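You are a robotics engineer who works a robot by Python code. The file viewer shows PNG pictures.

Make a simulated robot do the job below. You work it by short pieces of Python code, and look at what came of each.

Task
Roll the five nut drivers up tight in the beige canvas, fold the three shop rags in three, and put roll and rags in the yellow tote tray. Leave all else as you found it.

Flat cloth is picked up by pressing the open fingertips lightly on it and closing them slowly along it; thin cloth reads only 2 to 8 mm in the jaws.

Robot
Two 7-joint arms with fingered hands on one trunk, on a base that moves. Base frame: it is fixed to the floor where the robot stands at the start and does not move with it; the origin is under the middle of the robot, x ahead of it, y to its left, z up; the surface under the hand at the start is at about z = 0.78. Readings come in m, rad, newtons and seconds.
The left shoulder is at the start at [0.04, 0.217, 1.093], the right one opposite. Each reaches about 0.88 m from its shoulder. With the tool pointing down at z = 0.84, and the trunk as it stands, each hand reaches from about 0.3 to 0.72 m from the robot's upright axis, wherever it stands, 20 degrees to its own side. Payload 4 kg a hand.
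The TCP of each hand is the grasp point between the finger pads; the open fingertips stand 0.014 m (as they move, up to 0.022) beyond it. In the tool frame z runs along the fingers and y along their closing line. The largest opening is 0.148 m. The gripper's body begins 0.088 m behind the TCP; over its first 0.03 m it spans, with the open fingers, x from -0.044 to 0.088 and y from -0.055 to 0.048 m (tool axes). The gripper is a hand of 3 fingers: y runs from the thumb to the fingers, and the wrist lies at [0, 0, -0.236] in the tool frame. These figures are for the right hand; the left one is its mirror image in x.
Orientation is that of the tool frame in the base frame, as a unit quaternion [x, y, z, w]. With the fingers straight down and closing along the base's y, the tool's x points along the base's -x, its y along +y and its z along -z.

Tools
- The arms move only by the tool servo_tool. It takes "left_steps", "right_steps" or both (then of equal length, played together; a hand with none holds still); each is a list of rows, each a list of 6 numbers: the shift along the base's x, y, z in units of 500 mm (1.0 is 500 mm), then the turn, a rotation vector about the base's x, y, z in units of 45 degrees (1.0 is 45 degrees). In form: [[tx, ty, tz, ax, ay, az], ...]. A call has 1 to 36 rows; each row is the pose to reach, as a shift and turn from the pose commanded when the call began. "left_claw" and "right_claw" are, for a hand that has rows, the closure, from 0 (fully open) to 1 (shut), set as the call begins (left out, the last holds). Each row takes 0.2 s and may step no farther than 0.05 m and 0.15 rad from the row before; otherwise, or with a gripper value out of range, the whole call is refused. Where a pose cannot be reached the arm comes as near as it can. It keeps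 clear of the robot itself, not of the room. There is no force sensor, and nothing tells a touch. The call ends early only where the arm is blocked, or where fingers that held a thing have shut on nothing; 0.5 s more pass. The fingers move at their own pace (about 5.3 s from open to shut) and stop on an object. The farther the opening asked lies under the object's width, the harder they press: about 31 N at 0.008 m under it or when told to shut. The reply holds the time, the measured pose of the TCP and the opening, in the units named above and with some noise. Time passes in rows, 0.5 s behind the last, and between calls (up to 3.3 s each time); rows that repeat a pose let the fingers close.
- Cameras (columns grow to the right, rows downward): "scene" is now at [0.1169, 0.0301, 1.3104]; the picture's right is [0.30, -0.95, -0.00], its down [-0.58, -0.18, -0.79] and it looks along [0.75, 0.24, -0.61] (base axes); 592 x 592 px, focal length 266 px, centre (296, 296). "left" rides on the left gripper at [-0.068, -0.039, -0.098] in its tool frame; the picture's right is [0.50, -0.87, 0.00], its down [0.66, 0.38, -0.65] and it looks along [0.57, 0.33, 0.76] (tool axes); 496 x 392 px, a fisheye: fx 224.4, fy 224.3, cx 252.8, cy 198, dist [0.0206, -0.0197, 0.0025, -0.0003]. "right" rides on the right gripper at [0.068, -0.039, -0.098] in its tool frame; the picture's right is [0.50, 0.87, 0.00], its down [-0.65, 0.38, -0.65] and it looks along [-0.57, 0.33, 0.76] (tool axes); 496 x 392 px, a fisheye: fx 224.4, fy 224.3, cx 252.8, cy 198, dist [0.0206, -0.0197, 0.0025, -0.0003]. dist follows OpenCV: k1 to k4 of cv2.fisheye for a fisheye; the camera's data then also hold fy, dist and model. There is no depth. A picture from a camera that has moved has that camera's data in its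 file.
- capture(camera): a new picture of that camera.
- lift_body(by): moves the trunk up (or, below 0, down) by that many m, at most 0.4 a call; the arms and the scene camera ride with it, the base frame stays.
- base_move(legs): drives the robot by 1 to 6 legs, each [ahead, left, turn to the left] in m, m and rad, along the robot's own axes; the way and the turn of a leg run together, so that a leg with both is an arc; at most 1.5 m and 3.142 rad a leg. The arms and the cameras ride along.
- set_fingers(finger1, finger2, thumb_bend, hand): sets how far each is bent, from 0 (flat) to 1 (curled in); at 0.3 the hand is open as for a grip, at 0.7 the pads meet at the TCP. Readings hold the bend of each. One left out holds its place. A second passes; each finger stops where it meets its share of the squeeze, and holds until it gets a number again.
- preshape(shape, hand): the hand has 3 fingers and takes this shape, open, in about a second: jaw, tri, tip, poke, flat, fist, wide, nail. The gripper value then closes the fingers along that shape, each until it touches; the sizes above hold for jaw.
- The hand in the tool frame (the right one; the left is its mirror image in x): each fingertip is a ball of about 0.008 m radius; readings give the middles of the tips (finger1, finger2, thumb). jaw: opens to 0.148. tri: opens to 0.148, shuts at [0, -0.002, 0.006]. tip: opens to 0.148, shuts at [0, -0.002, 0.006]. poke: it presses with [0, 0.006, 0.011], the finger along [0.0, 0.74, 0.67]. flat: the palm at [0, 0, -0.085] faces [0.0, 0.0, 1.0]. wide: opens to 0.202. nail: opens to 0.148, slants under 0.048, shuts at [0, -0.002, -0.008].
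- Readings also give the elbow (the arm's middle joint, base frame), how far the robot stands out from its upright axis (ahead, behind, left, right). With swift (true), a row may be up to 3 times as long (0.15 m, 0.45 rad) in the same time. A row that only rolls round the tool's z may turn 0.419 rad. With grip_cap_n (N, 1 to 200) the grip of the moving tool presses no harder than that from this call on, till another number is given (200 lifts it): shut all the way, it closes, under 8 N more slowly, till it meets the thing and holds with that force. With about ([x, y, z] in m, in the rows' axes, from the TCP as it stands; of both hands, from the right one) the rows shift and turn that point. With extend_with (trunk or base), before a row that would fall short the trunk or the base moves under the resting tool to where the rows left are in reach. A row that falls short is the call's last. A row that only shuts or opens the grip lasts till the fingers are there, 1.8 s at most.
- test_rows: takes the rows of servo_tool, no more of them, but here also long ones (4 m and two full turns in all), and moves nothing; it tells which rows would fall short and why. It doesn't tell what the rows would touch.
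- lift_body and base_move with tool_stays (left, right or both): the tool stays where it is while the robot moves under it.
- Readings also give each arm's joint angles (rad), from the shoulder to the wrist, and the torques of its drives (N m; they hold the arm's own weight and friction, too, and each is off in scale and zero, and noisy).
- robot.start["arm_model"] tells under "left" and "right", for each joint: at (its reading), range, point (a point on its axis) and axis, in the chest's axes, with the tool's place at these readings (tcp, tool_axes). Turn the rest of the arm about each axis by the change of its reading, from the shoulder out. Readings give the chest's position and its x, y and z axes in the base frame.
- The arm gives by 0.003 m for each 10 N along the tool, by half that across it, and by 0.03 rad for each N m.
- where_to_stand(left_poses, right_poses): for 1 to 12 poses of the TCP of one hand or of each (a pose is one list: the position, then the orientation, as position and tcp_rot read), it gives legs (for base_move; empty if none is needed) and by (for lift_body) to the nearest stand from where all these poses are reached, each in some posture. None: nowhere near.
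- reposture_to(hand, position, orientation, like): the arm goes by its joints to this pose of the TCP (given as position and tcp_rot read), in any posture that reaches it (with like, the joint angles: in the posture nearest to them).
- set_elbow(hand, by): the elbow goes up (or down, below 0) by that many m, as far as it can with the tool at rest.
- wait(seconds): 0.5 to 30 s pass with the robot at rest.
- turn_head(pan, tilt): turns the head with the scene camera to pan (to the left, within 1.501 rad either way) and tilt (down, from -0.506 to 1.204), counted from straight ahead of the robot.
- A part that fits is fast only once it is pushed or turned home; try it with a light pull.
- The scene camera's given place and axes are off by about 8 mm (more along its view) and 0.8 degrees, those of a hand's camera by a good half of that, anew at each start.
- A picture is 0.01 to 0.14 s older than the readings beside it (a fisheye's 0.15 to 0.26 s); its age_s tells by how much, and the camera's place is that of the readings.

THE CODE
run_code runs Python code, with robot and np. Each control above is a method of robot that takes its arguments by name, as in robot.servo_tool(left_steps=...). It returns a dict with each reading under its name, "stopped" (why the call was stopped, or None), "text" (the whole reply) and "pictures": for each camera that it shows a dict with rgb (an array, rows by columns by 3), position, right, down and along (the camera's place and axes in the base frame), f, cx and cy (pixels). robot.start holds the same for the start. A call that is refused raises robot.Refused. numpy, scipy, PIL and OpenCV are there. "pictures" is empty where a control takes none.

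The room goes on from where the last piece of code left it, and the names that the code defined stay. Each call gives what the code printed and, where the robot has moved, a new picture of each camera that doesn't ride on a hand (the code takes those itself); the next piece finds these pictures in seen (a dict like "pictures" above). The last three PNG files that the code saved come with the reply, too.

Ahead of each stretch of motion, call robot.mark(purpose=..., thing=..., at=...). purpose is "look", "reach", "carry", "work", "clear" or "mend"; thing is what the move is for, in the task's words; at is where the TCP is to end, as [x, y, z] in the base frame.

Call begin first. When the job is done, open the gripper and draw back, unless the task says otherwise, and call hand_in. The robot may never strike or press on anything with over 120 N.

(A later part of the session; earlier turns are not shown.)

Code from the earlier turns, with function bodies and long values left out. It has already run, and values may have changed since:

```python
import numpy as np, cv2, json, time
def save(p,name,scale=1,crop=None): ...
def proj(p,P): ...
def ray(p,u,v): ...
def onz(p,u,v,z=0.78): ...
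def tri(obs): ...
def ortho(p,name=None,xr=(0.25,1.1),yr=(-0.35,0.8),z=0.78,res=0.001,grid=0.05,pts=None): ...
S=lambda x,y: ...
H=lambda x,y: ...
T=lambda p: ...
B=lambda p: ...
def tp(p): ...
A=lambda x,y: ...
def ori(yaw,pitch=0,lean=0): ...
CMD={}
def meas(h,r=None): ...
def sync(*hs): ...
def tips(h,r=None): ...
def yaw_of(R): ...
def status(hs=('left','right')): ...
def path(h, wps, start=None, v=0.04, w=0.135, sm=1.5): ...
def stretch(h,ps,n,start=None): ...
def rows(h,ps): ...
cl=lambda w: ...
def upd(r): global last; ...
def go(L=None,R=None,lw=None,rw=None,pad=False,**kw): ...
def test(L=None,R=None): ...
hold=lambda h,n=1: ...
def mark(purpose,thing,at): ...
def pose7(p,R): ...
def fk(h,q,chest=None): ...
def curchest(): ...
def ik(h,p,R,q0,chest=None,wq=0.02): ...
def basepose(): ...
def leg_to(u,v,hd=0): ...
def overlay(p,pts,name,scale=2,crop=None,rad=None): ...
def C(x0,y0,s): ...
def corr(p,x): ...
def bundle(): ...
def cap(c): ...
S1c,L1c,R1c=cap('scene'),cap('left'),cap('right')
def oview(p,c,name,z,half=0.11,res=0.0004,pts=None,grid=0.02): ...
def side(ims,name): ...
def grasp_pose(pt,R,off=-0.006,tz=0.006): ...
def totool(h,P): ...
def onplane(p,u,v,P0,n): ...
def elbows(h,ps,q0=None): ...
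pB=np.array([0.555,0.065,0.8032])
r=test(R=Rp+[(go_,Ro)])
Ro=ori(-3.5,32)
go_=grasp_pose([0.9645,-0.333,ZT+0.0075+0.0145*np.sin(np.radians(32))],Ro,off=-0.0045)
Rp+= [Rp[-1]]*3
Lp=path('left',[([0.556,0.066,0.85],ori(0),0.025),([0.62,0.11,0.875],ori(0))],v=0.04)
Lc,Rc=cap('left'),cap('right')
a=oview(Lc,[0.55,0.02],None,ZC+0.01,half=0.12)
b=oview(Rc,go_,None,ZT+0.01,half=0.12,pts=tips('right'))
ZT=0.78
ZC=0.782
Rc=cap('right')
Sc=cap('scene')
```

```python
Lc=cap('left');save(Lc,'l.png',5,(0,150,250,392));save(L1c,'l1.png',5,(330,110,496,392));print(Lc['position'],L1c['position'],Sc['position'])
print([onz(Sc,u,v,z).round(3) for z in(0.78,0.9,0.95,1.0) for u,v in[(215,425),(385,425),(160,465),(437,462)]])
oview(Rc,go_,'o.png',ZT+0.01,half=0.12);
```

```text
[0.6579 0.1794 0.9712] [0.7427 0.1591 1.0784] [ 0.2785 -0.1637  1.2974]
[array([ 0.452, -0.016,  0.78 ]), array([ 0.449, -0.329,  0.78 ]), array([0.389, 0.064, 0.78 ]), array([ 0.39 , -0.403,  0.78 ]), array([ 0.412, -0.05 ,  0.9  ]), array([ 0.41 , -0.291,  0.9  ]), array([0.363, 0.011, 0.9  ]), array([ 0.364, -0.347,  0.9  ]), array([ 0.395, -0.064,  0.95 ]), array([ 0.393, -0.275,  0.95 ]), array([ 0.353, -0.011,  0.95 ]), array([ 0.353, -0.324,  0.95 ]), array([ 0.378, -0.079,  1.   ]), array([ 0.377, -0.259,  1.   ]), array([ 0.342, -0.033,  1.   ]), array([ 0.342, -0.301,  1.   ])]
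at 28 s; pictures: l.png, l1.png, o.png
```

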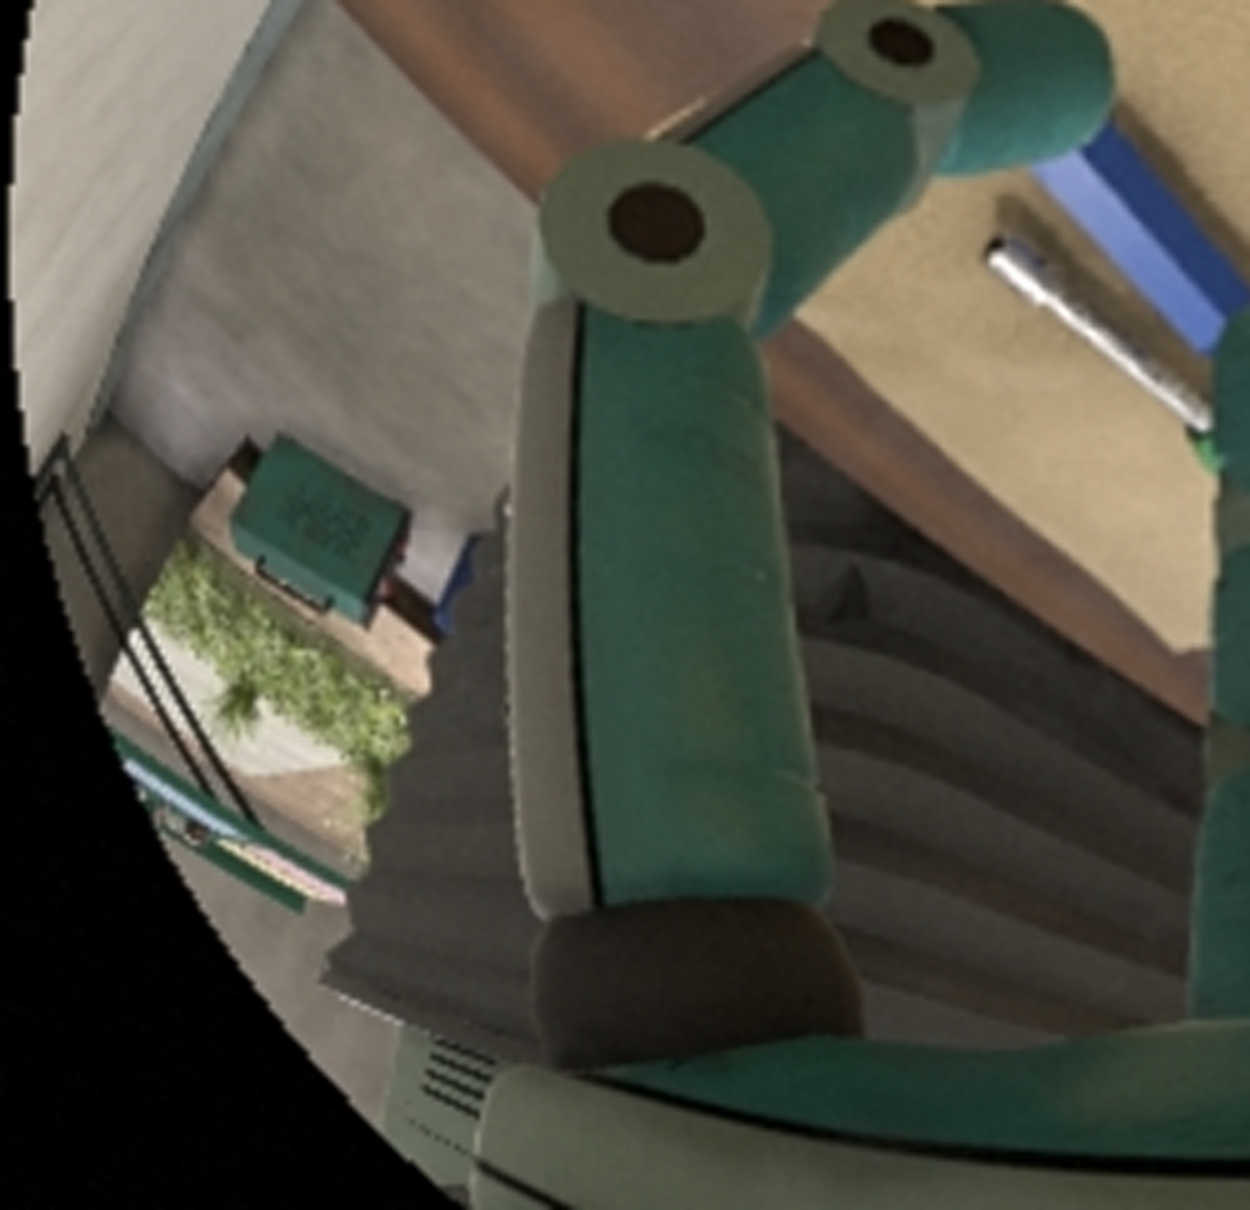

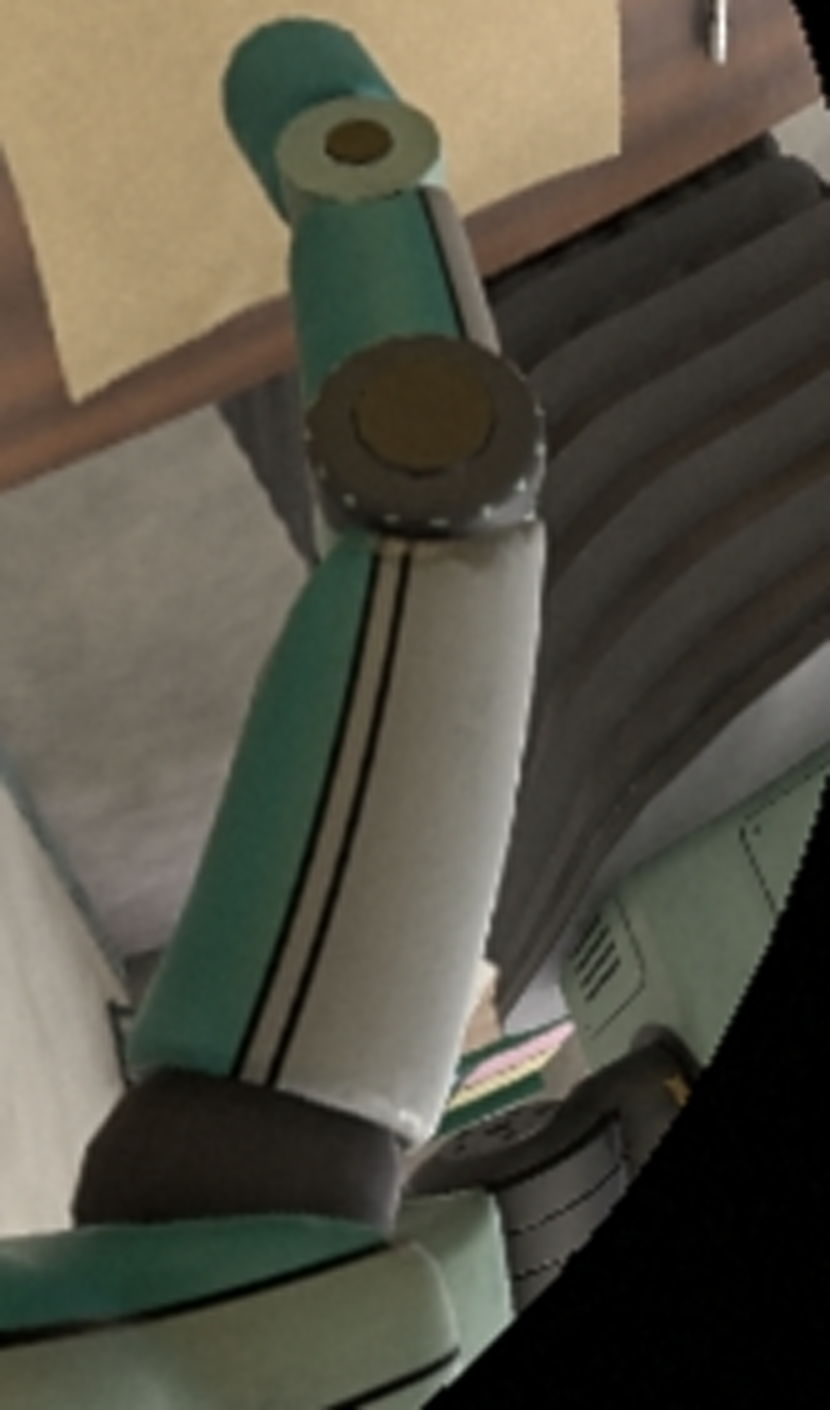

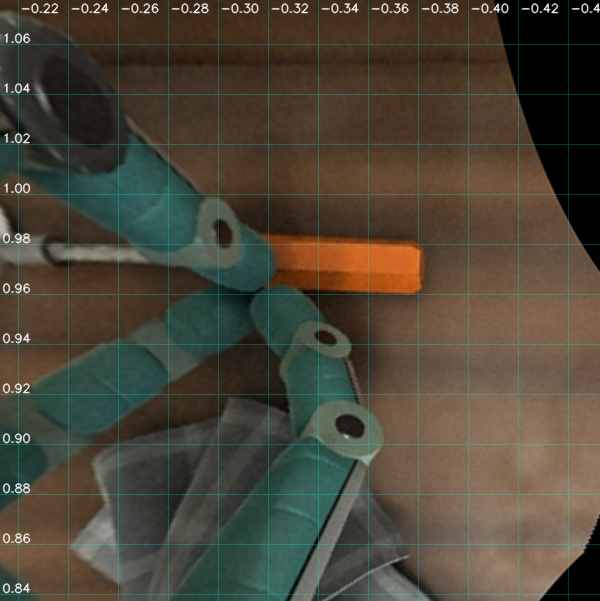

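```python
Ry=ori(-2.4);gy=grasp_pose([0.7385,0.219,0.7888],Ry,off=-0.0055)
mark('reach','yellow nut driver',gy)
Lp=path('left',[([0.725,0.21,0.85],Ry),(gy+[0,0,0.02],Ry,0.025),(gy,Ry,0.015)],v=0.035)
go(L=Lp,lw=0.055);status(['left'])
Lc=cap('left');oview(Lc,gy,'o.png',ZT+0.01,half=0.1,pts=tips('left'))
go(L=hold('left'),lw=0.01);status(['left'])
Lc=cap('left');overlay(Lc,tips('left'),'x.png',3,(130,60,380,320),rad=0.008);
```

```text
left p [0.7325 0.2188 0.7951] err [-0.5 -0.4  0.3] rerr [ 0.2 -0.   0.3] yaw -2 z [ 0.  0. -1.] w 0.0534 elb [0.462 0.304 1.035]
    q [1.318, 0.841, -1.309, 1.285, -2.386, 1.936, -0.244] tq [14.15, 4.03, 6.8, -0.01, -0.41, -0.15, 0.01] bend [0.55, 0.55, 0.56]
    tips [[0.7158, 0.2508, 0.7898], [0.7139, 0.1894, 0.789], [0.7683, 0.2174, 0.7889]]
t 30.4 stopped None chest [ 0.167 -0.163  1.092]
left p [0.7327 0.219  0.7956] err [-0.3 -0.2  0.8] rerr [ 0.2 -0.1  0.3] yaw -2 z [ 0.  0. -1.] w 0.0221 elb [0.462 0.304 1.035]
    q [1.319, 0.841, -1.309, 1.283, -2.386, 1.936, -0.244] tq [14.46, 2.98, 6.29, -0.69, -0.45, 0.22, -0.02] bend [0.7, 0.71, 0.64]
    tips [[0.7235, 0.2273, 0.7934], [0.7232, 0.2134, 0.7945], [0.7527, 0.2186, 0.7891]]
t 31.8 stopped None chest [ 0.167 -0.163  1.092]
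at 32 s; pictures: scene, o.png, x.png
```

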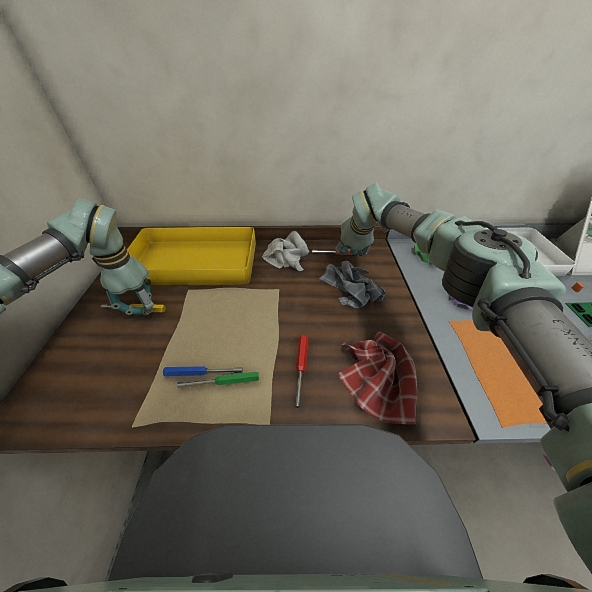

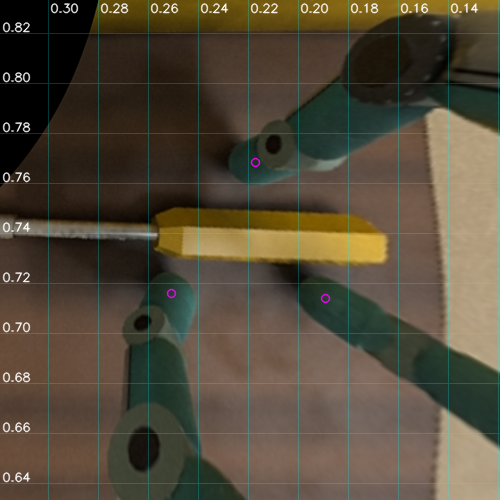

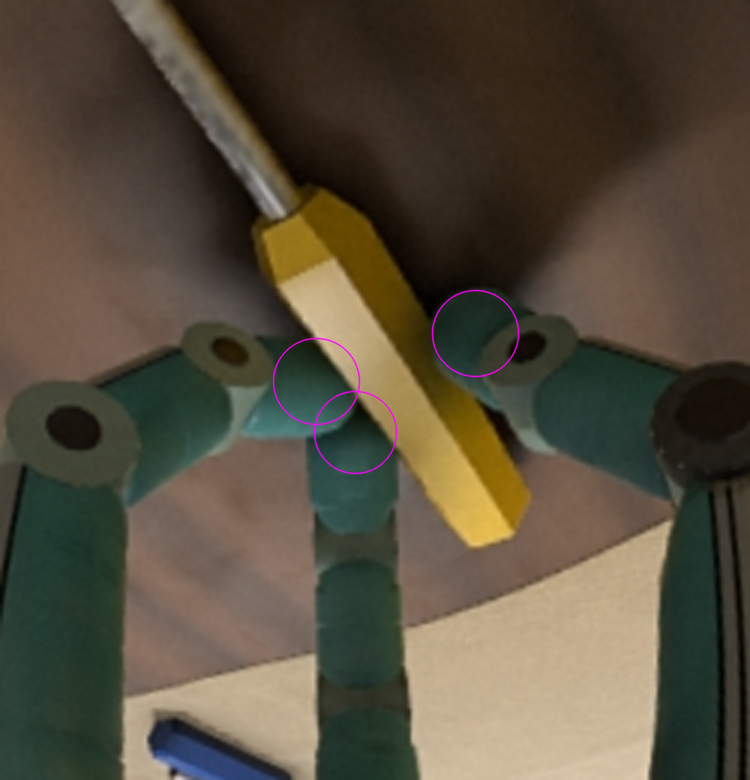

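```python
Rc_=ori(0,-20);pC=grasp_pose([0.574,-0.036,0.798],Rc_,off=-0.0045,tz=0.007)
mark('carry','yellow nut driver',pC)
Lp=path('left',[(gy+[-0.005,0,0.035],Ry,0.02),([0.68,0.11,0.86],ori(-1,-6)),(pC+[0.008,0.01,0.035],Rc_),(pC,Rc_,0.014)],v=0.04)
print(elbows('left',Lp)[::3,:3].round(3));r=test(L=Lp)
if 'every row' in r['text']:
    go(L=Lp);status(['left'])
    Lc=cap('left');oview(Lc,[0.56,0.0],'o.png',0.795,half=0.13,pts=tips('left'));save(Lc,'l.png',2)
```

```text
[[0.465 0.301 1.036]
 [0.47  0.3   1.057]
 [0.495 0.27  1.056]
 [0.52  0.223 1.026]
 [0.52  0.208 0.998]]
every row is in reach
left fingertips at the last pose, as now bent (base frame): [[0.525, 0.202, 0.808], [0.531, 0.189, 0.809], [0.552, 0.206, 0.794]]
left p [ 0.5719 -0.0358  0.8068] err [-0.2  0.2  0.7] rerr [ 0.2 -0.1 -0.2] yaw -0 z [-0.34  0.   -0.94] w 0.0218 elb [0.518 0.208 0.994]
    q [1.239, 0.522, -1.285, 1.773, -2.384, 2.358, 0.387] tq [15.51, 2.39, 6.72, 0.45, -0.06, 0.36, -0.01] bend [0.7, 0.71, 0.64]
    tips [[0.5623, -0.0279, 0.808], [0.5607, -0.042, 0.8086], [0.5885, -0.0355, 0.7939]]
t 35.9 stopped None chest [ 0.167 -0.163  1.093]
at 36 s; pictures: scene, o.png, l.png
```

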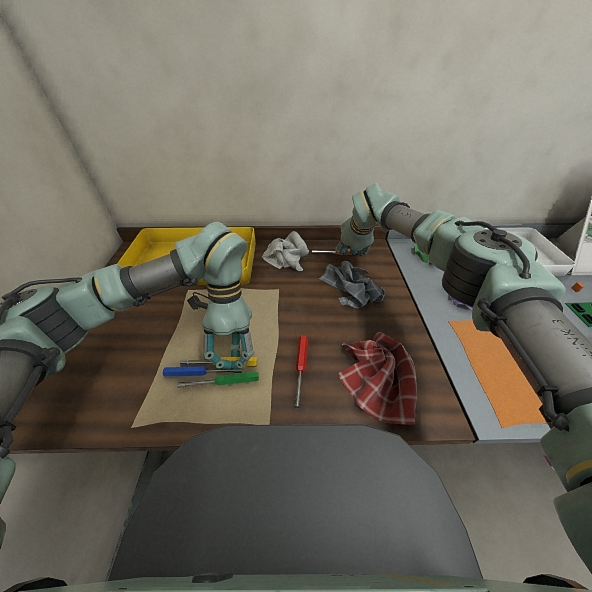

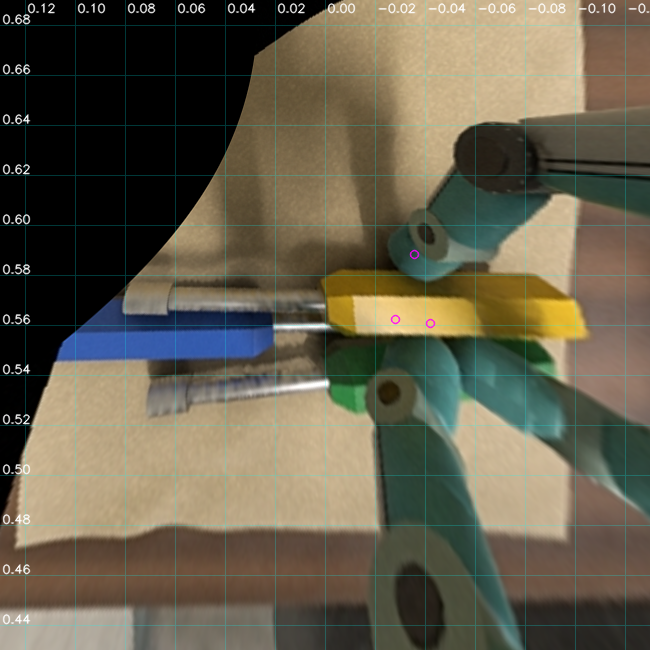

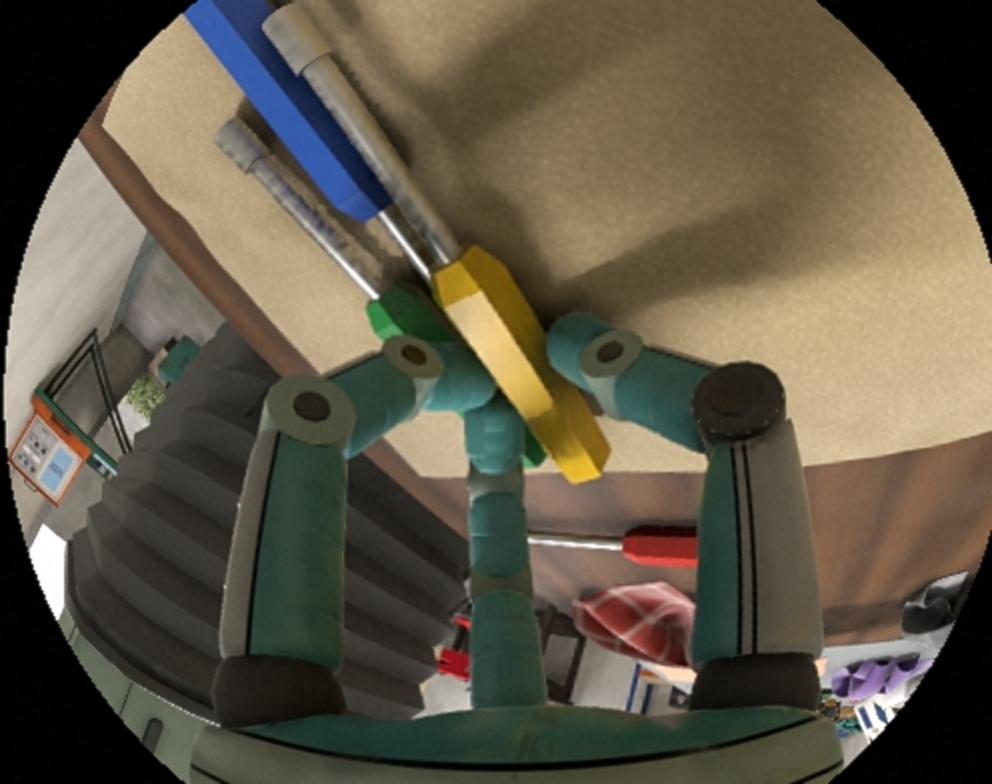

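```python
go(L=hold('left'),lw=0.036)
Rr_=ori(-96.3);gr=grasp_pose([0.597,-0.180,0.7885],Rr_,off=-0.0055)
mark('reach','red nut driver',gr)
Lp=path('left',[(pC+[0.008,0,0.035],Rc_,0.02),([0.59,-0.12,0.865],ori(-60,-5)),(gr+[0,0,0.035],Rr_),(gr,Rr_,0.018)],v=0.04)
r=test(L=Lp)
if 'every row' in r['text']:
    go(L=Lp,lw=0.055);status(['left'])
    Lc=cap('left');oview(Lc,gr,'o.png',ZT+0.01,half=0.1,pts=tips('left'))
    go(L=hold('left'),lw=0.01);status(['left'])
    Lc=cap('left');save(Lc,'l.png',2)
```

```text
every row is in reach
left fingertips at the last pose, as now bent (base frame): [[0.635, 0.102, 0.789], [0.591, 0.088, 0.789], [0.624, 0.058, 0.789]]
left p [ 0.5967 -0.1746  0.795 ] err [-0.9 -0.1  0.5] rerr [0.2 0.2 0.2] yaw -96 z [-0.  0. -1.] w 0.0544 elb [0.56  0.103 1.035]
    q [1.407, 0.223, -1.557, 1.784, -2.358, 1.929, -0.74] tq [14.52, 1.1, 7.48, -0.09, -0.4, 0.0, -0.05] bend [0.55, 0.55, 0.55]
    tips [[0.628, -0.1602, 0.7892], [0.5675, -0.1532, 0.7896], [0.5931, -0.2109, 0.7897]]
t 41.3 stopped None chest [ 0.167 -0.164  1.093]
left p [ 0.5968 -0.175   0.7946] err [-0.8 -0.5  0.1] rerr [0.1 0.2 0.2] yaw -96 z [-0.  0. -1.] w 0.0246 elb [0.56  0.103 1.035]
    q [1.407, 0.223, -1.557, 1.784, -2.358, 1.929, -0.74] tq [15.8, 0.59, 7.78, 0.23, -0.37, 0.08, 0.0] bend [0.71, 0.71, 0.63]
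    tips [[0.6044, -0.1675, 0.7941], [0.5905, -0.1661, 0.7939], [0.5946, -0.1957, 0.7886]]
t 42.7 stopped None chest [ 0.167 -0.164  1.093]
at 43 s; pictures: scene, o.png, l.png
```

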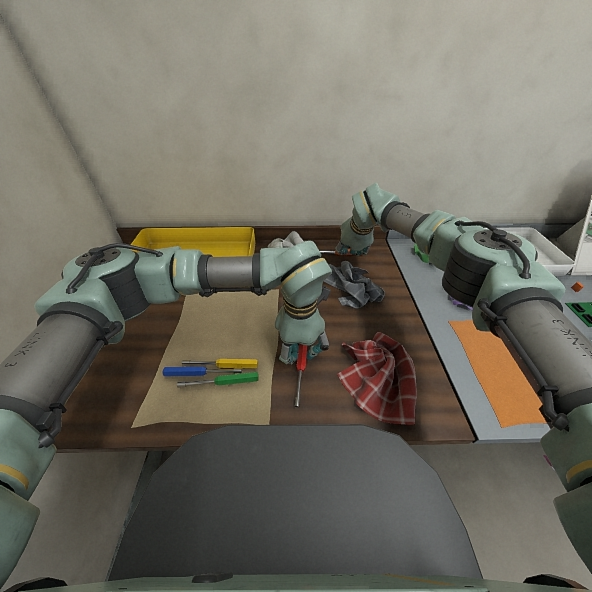

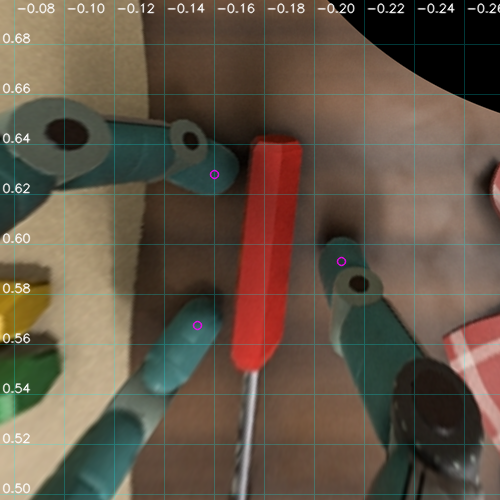

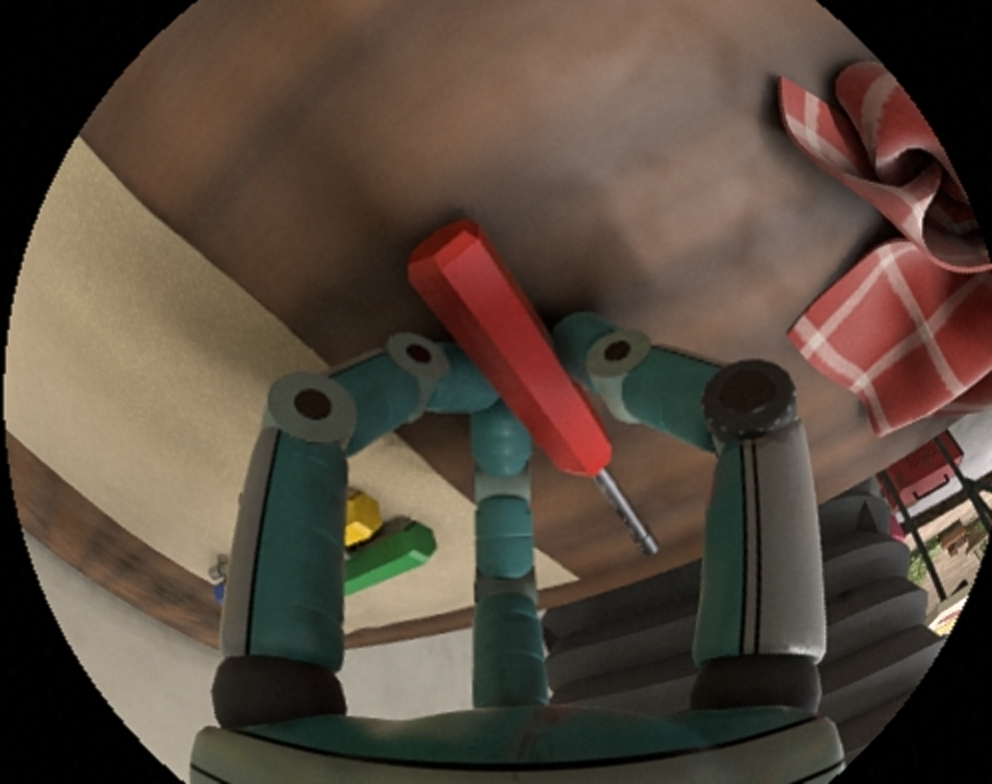

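```python
mark('carry','red nut driver',[0.57,0.063,0.81])
Lp=path('left',[(gr+[0,0,0.04],Rr_,0.022),([0.595,-0.06,0.865],ori(-45)),([0.572,0.062,0.85],ori(0))],v=0.04)
go(L=Lp);status(['left'])
Lc=cap('left');Sc=cap('scene');oview(Lc,[0.56,0.01],'o.png',0.792,half=0.13,pts=tips('left'));save(Lc,'l.png',2.5);save(Sc,'s.png',7,(130,320,290,430))
```

```text
left p [0.5712 0.0625 0.8499] err [-0.8  0.5 -0.1] rerr [-0.1  0.1  0.1] yaw 0 z [-0. -0. -1.] w 0.0243 elb [0.453 0.31  1.026]
    q [1.264, 0.857, -1.18, 2.159, -2.482, 2.274, 0.433] tq [11.47, 2.27, 6.35, -0.67, -0.37, -0.02, -0.07] bend [0.71, 0.71, 0.63]
    tips [[0.563, 0.0693, 0.8494], [0.5629, 0.0576, 0.8484], [0.592, 0.0626, 0.8439]]
t 46.9 stopped None chest [ 0.166 -0.163  1.092]
at 47 s; pictures: scene, o.png, l.png, s.png
```

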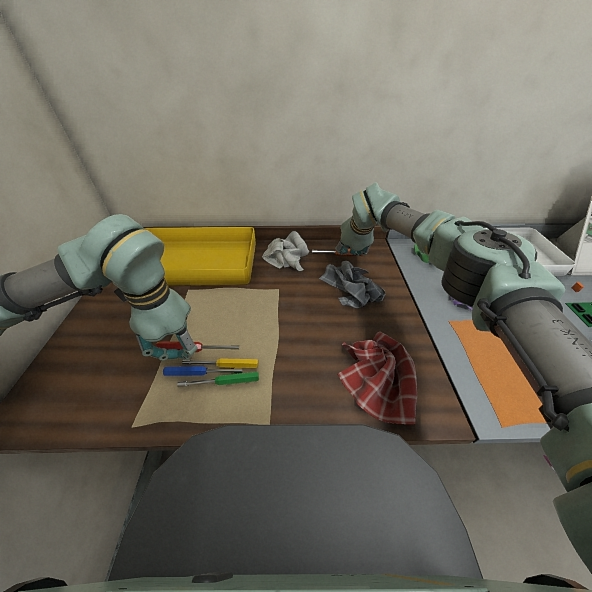

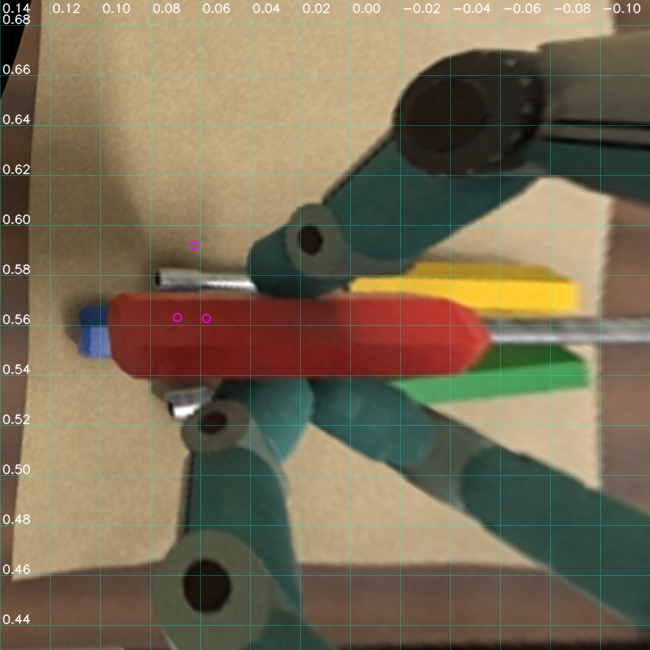

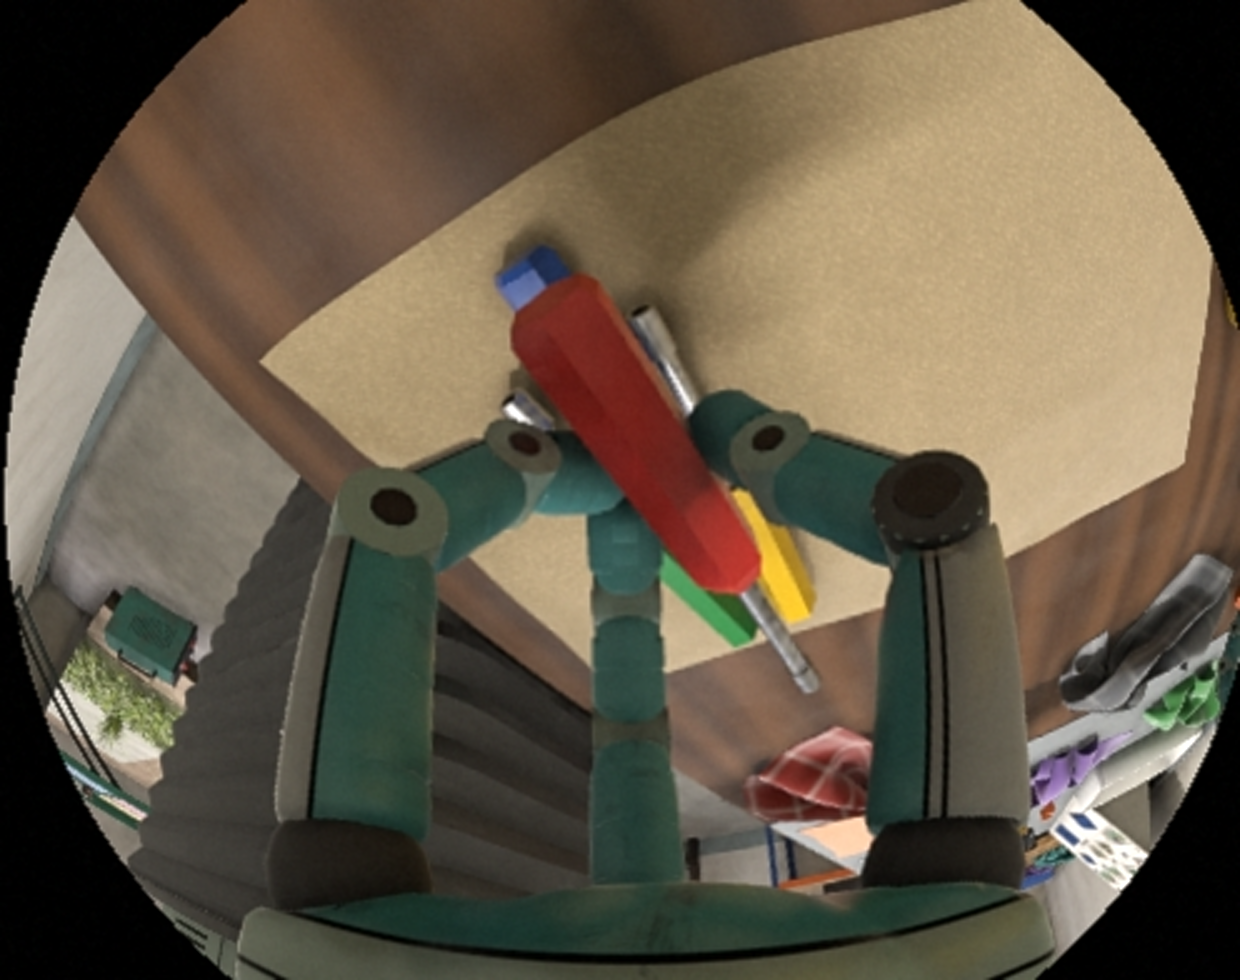

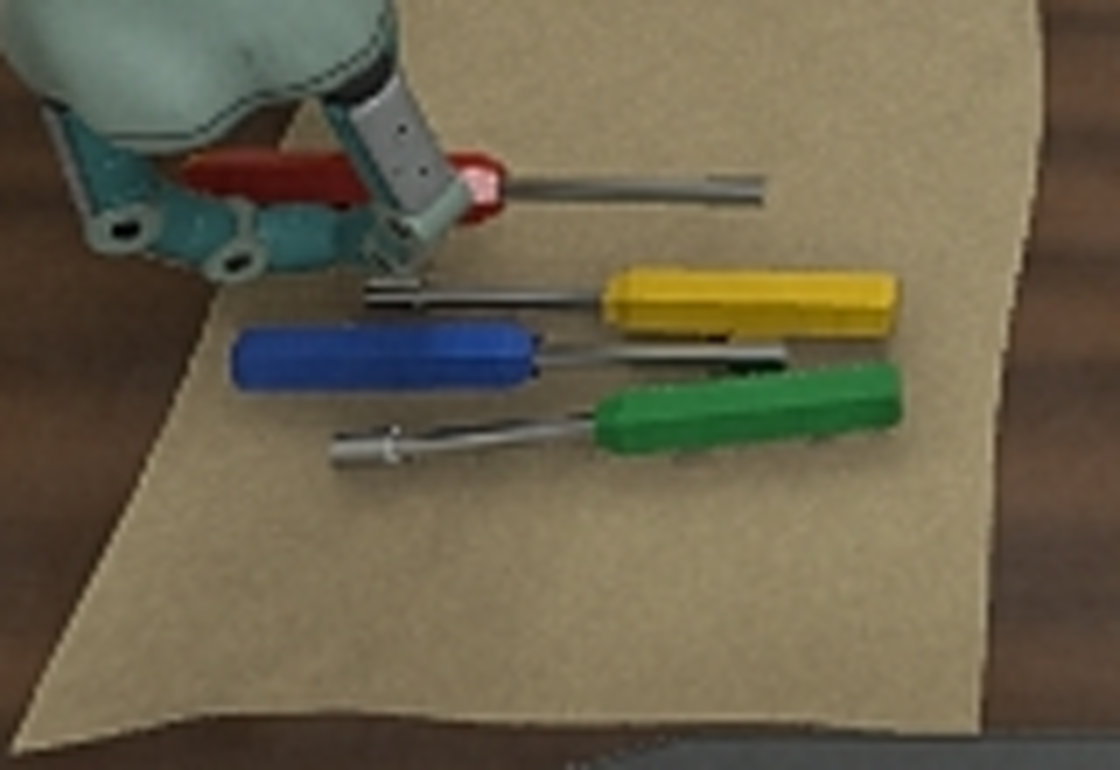

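```python
Rd=ori(7,14);pD=grasp_pose([0.541,0.062,0.8058],Rd,off=-0.0045,tz=0.007)
go(L=path('left',[(pD+[0,0,0.018],Rd,0.025),(pD,Rd,0.01)]));status(['left'])
Lc=cap('left');save(Lc,'l.png',2)
go(L=hold('left'),lw=0.036)
mark('clear','red nut driver',[0.56,0.10,0.87])
go(L=path('left',[(pD+[-0.005,0,0.03],Rd,0.02),([0.56,0.10,0.875],ori(0),0.03)]));status(['left'])
Lc=cap('left');Sc=cap('scene');oview(Lc,[0.56,0.01],'o.png',0.795,half=0.13);save(Sc,'s.png',7,(130,320,290,430))
```

```text
left p [0.5343 0.0613 0.8118] err [-0.6 -0.2  0.3] rerr [-0.1  0.1 -0.1] yaw 7 z [ 0.24 -0.   -0.97] w 0.0243 elb [0.419 0.332 0.996]
    q [1.107, 0.944, -1.22, 2.489, -2.758, 2.15, 0.813] tq [9.02, 3.99, 5.81, -0.53, -0.63, -0.26, -0.02] bend [0.71, 0.71, 0.63]
    tips [[0.5258, 0.067, 0.8091], [0.5273, 0.0554, 0.8085], [0.5558, 0.0638, 0.8109]]
t 48.6 stopped None chest [ 0.166 -0.163  1.092]
left p [0.5593 0.0996 0.8749] err [-0.7 -0.4 -0.1] rerr [-0.3  0.1  0.1] yaw 0 z [-0.   -0.01 -1.  ] w 0.035 elb [0.425 0.34  1.051]
    q [1.335, 0.981, -1.189, 2.19, -2.377, 2.246, 0.384] tq [11.57, 2.71, 7.24, -1.18, -0.37, -0.13, -0.14] bend [0.61, 0.61, 0.61]
    tips [[0.5466, 0.1217, 0.8688], [0.5462, 0.0784, 0.8688], [0.5851, 0.0998, 0.8688]]
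t 51.7 stopped None chest [ 0.166 -0.163  1.092]
at 52 s; pictures: scene, l.png, o.png, s.png
```

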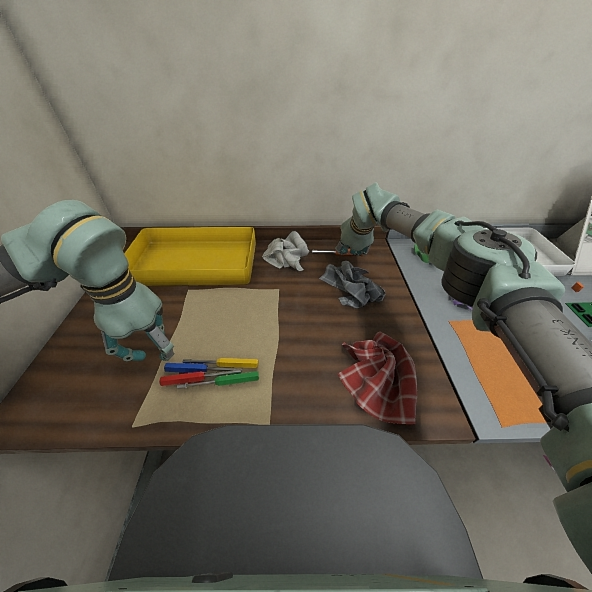

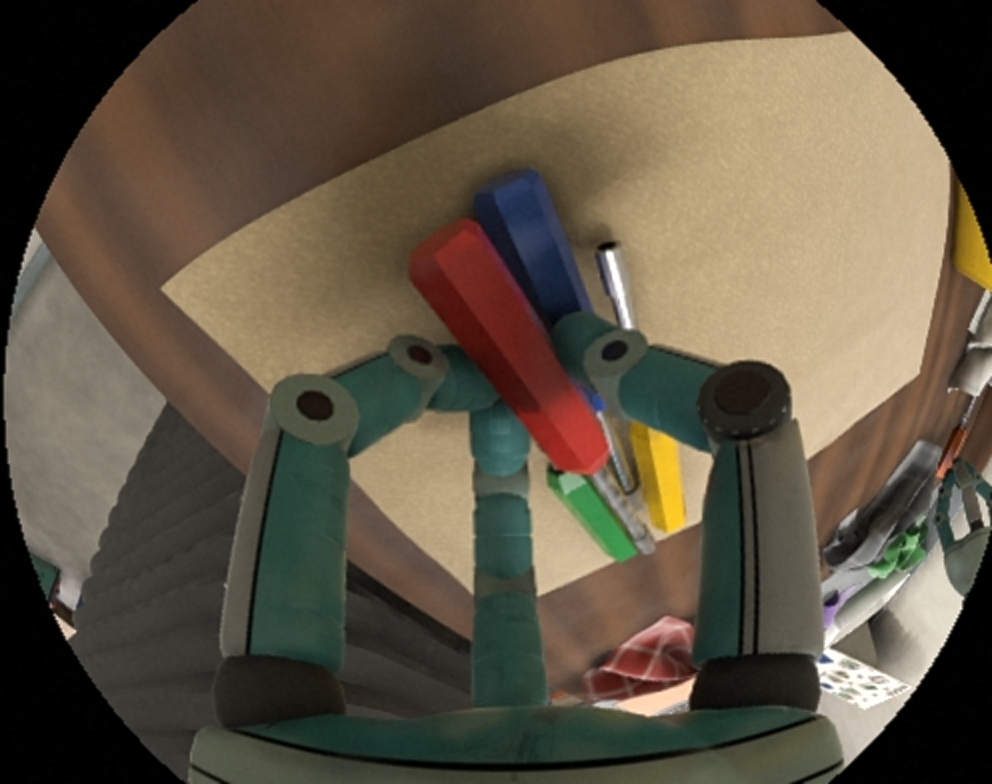

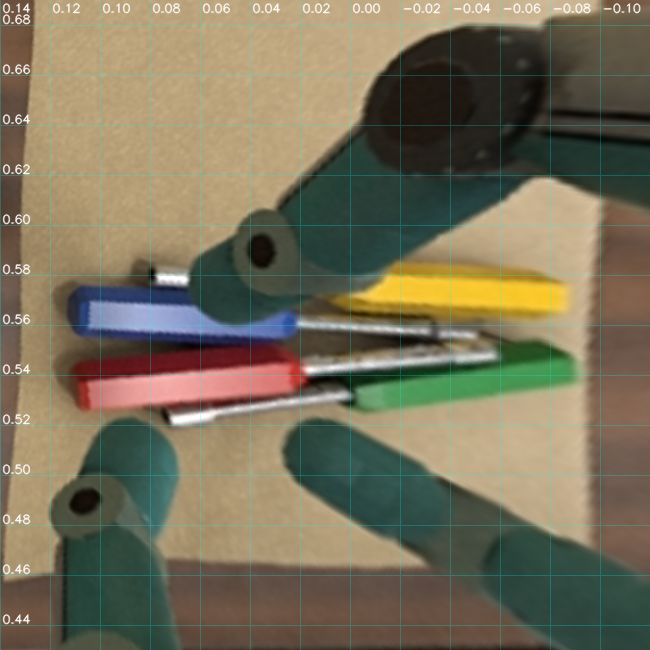

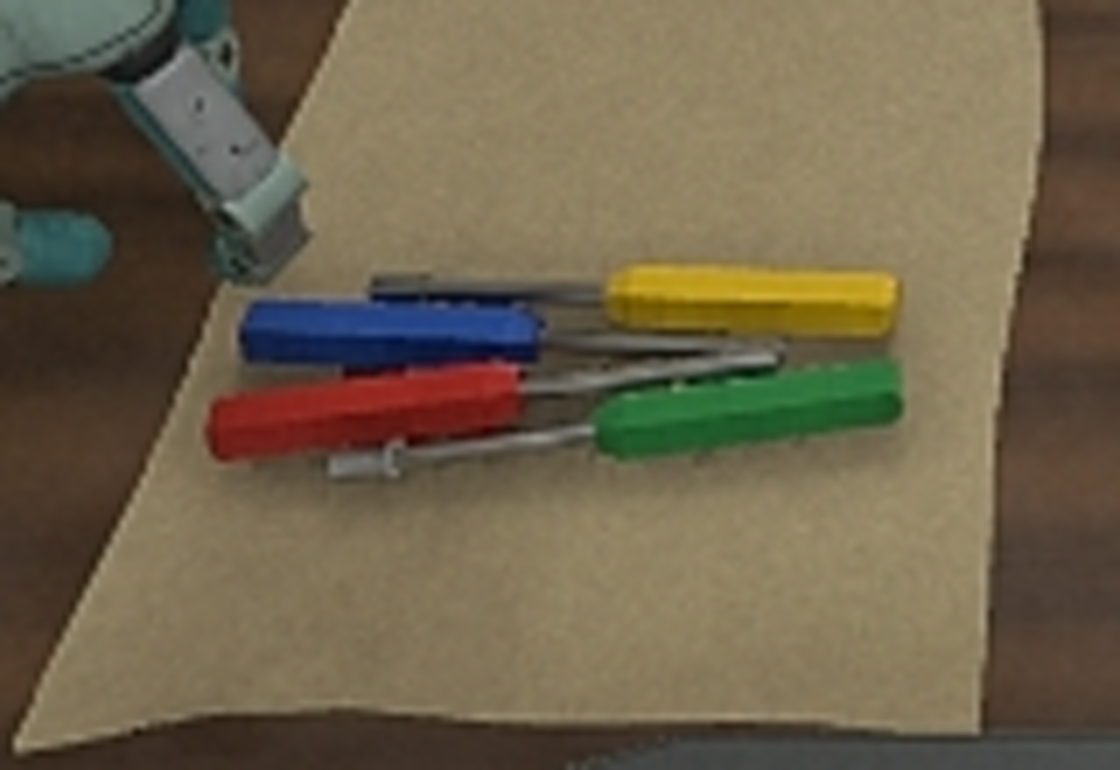

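```python
lg=leg_to(0.125,-0.158,np.radians(36));print(lg)
mark('mend','orange nut driver',[0.965,-0.335,0.796])
r=upd(robot.base_move(legs=[lg],tool_stays='both'));print(r['stopped'],basepose());status();sync()
for pt in (6,10,14,18):
    Ro=ori(-2,pt);g=grasp_pose([0.9725,-0.337,0.7885+0.0145*np.sin(np.radians(pt))],Ro,off=-0.0055)
    print(pt,g);test(R=path('right',[(g+[-0.003,0,0.03],Ro),(g,Ro)]))
Rc=cap('right');oview(Rc,go_,'o.png',ZT+0.01,half=0.12);
```

```text
[-0.03214530467547553, 0.016396722911504742, 0.6284522219446034]
None (array([ 0.1258, -0.1588]), np.float64(0.6288663087733553))
left p [0.5592 0.1    0.875 ] err [-0.8  0.   0. ] rerr [-0.   0.3  0.5] yaw 0 z [-0. -0. -1.] w 0.035 elb [0.326 0.257 1.077]
    q [1.515, 0.086, -1.417, 1.436, -2.374, 2.115, -0.005] tq [16.68, 0.43, 7.37, -0.63, -0.43, 0.01, 0.01] bend [0.61, 0.61, 0.61]
    tips [[0.5463, 0.122, 0.869], [0.5461, 0.0787, 0.8689], [0.5849, 0.1005, 0.8688]]
right p [ 0.9499 -0.331   0.8208] err [ 0.4  1.5 -0.5] rerr [0.1 0.1 0.2] yaw -4 z [ 0.52  0.01 -0.85] w 0.0075 elb [ 0.601 -0.497  1.078]
    q [1.487, 1.244, -1.681, 1.363, -2.311, 1.164, 0.658] tq [11.99, 2.19, 6.71, -0.36, -0.3, -0.58, -0.02] bend [0.68, 0.68, 0.68]
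    tips [[0.9471, -0.3406, 0.812], [0.9489, -0.3198, 0.8123], [0.9632, -0.3321, 0.8224]]
t 57.5 stopped None chest [ 0.132 -0.158  1.092]
6 [ 0.9664 -0.3368  0.7954]
right hand would fall short: row 5, 6 (row 5: the arm is stretched; short by 0.007 m and 0.017 rad; no clear posture reaches the last pose from here; it does with the base 0.1 m ahead and 0.0 to the left; it does with the tool turned by [0.105, -0.244, 0.0] rad about the base axes; with extend_with the robot looks for a place from which the rows are in reach)
right fingertips at the last pose, as now bent (base frame): [[1.018, 0.074, 0.789], [1.01, 0.093, 0.789], [1.031, 0.09, 0.791]]
10 [ 0.966  -0.3368  0.796 ]
every row is in reach
right fingertips at the last pose, as now bent (base frame): [[1.018, 0.074, 0.789], [1.01, 0.093, 0.789], [1.031, 0.09, 0.792]]
14 [ 0.9657 -0.3368  0.7965]
every row is in reach
right fingertips at the last pose, as now bent (base frame): [[1.018, 0.074, 0.789], [1.011, 0.093, 0.79], [1.031, 0.09, 0.794]]
18 [ 0.9654 -0.3368  0.797 ]
every row is in reach
right fingertips at the last pose, as now bent (base frame): [[1.018, 0.074, 0.79], [1.011, 0.093, 0.79], [1.03, 0.09, 0.795]]
at 57 s; pictures: scene, o.png
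```

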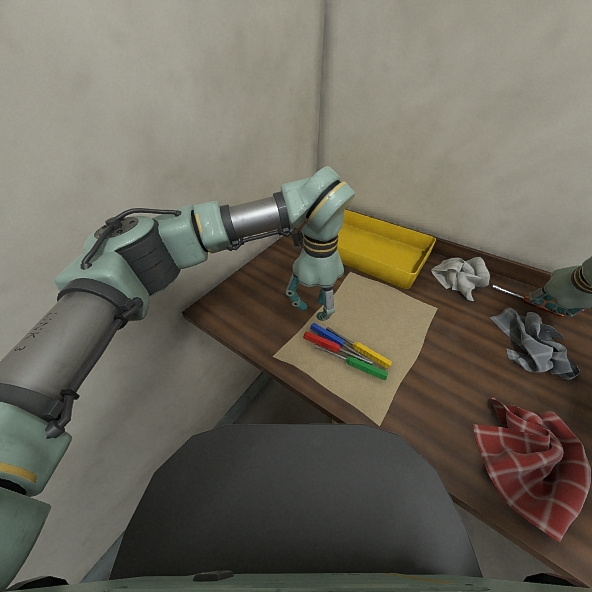

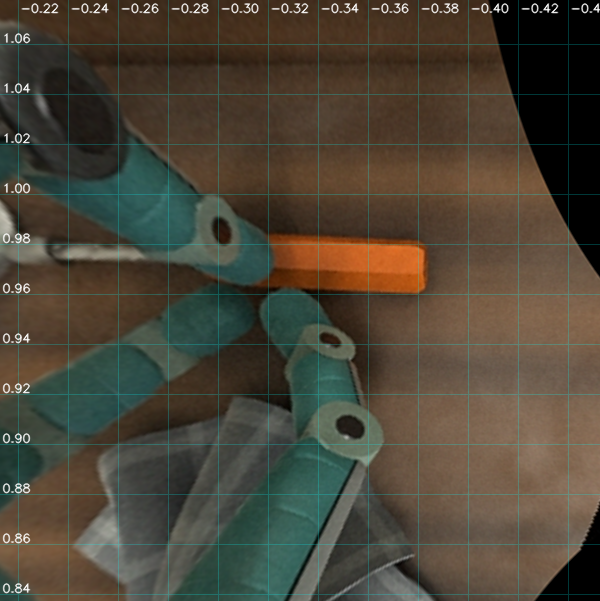

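```python
Ro=ori(-2.5,10);g=grasp_pose([0.9728,-0.333,0.7918],Ro,off=-0.0065)
Rp=path('right',[(g+[-0.002,0,0.028],Ro,0.005),(g,Ro,0.012)],w=0.08)
print(len(Rp));go(R=Rp,rw=0.052);status(['right'])
go(R=hold('right'),rw=0.01);status(['right'])
mark('carry','orange nut driver',[0.56,-0.04,0.815])
go(R=path('right',[(g+[-0.008,0,0.035],Ro,0.015)]));status(['right'])
Rc=cap('right');overlay(Rc,tips('right'),'x.png',3,(130,60,380,320),rad=0.008);
```

```text
9
right p [ 0.9668 -0.3333  0.7983] err [ 1.4 -0.5  1.7] rerr [-0.2  0.1 -0.1] yaw -3 z [ 0.17 -0.   -0.99] w 0.0518 elb [ 0.646 -0.371  1.068]
    q [1.489, 0.873, -1.695, 0.492, -1.915, 1.503, -0.141] tq [15.52, 0.7, 3.34, -1.0, 0.32, -0.23, -0.2] bend [0.56, 0.56, 0.56]
    tips [[0.9496, -0.3623, 0.7896], [0.9519, -0.3034, 0.789], [1.0017, -0.3342, 0.7986]]
t 59.7 stopped None chest [ 0.132 -0.157  1.092]
right p [ 0.9673 -0.333   0.7972] err [ 2.  -0.2  0.6] rerr [-0.2  0.1 -0.1] yaw -3 z [ 0.17 -0.   -0.99] w 0.0224 elb [ 0.646 -0.371  1.068]
    q [1.487, 0.873, -1.693, 0.492, -1.913, 1.499, -0.14] tq [16.52, 2.06, 3.13, -0.93, 0.0, -0.17, -0.11] bend [0.7, 0.7, 0.64]
    tips [[0.9575, -0.3395, 0.7947], [0.9581, -0.3255, 0.7947], [0.9859, -0.3337, 0.7934]]
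t 61.3 stopped None chest [ 0.132 -0.157  1.092]
right p [ 0.9576 -0.331   0.8316] err [0.3 1.8 0. ] rerr [-0.2  0.1 -0.1] yaw -3 z [ 0.17 -0.   -0.99] w 0.0221 elb [ 0.641 -0.399  1.091]
    q [1.581, 0.955, -1.731, 0.688, -1.977, 1.566, -0.051] tq [17.33, 0.55, 4.05, -1.09, -0.09, -0.37, -0.05] bend [0.7, 0.7, 0.64]
    tips [[0.9478, -0.3375, 0.8291], [0.9482, -0.3231, 0.8277], [0.9761, -0.3317, 0.8278]]
t 63.2 stopped None chest [ 0.132 -0.157  1.092]
at 63 s; pictures: scene, x.png
```

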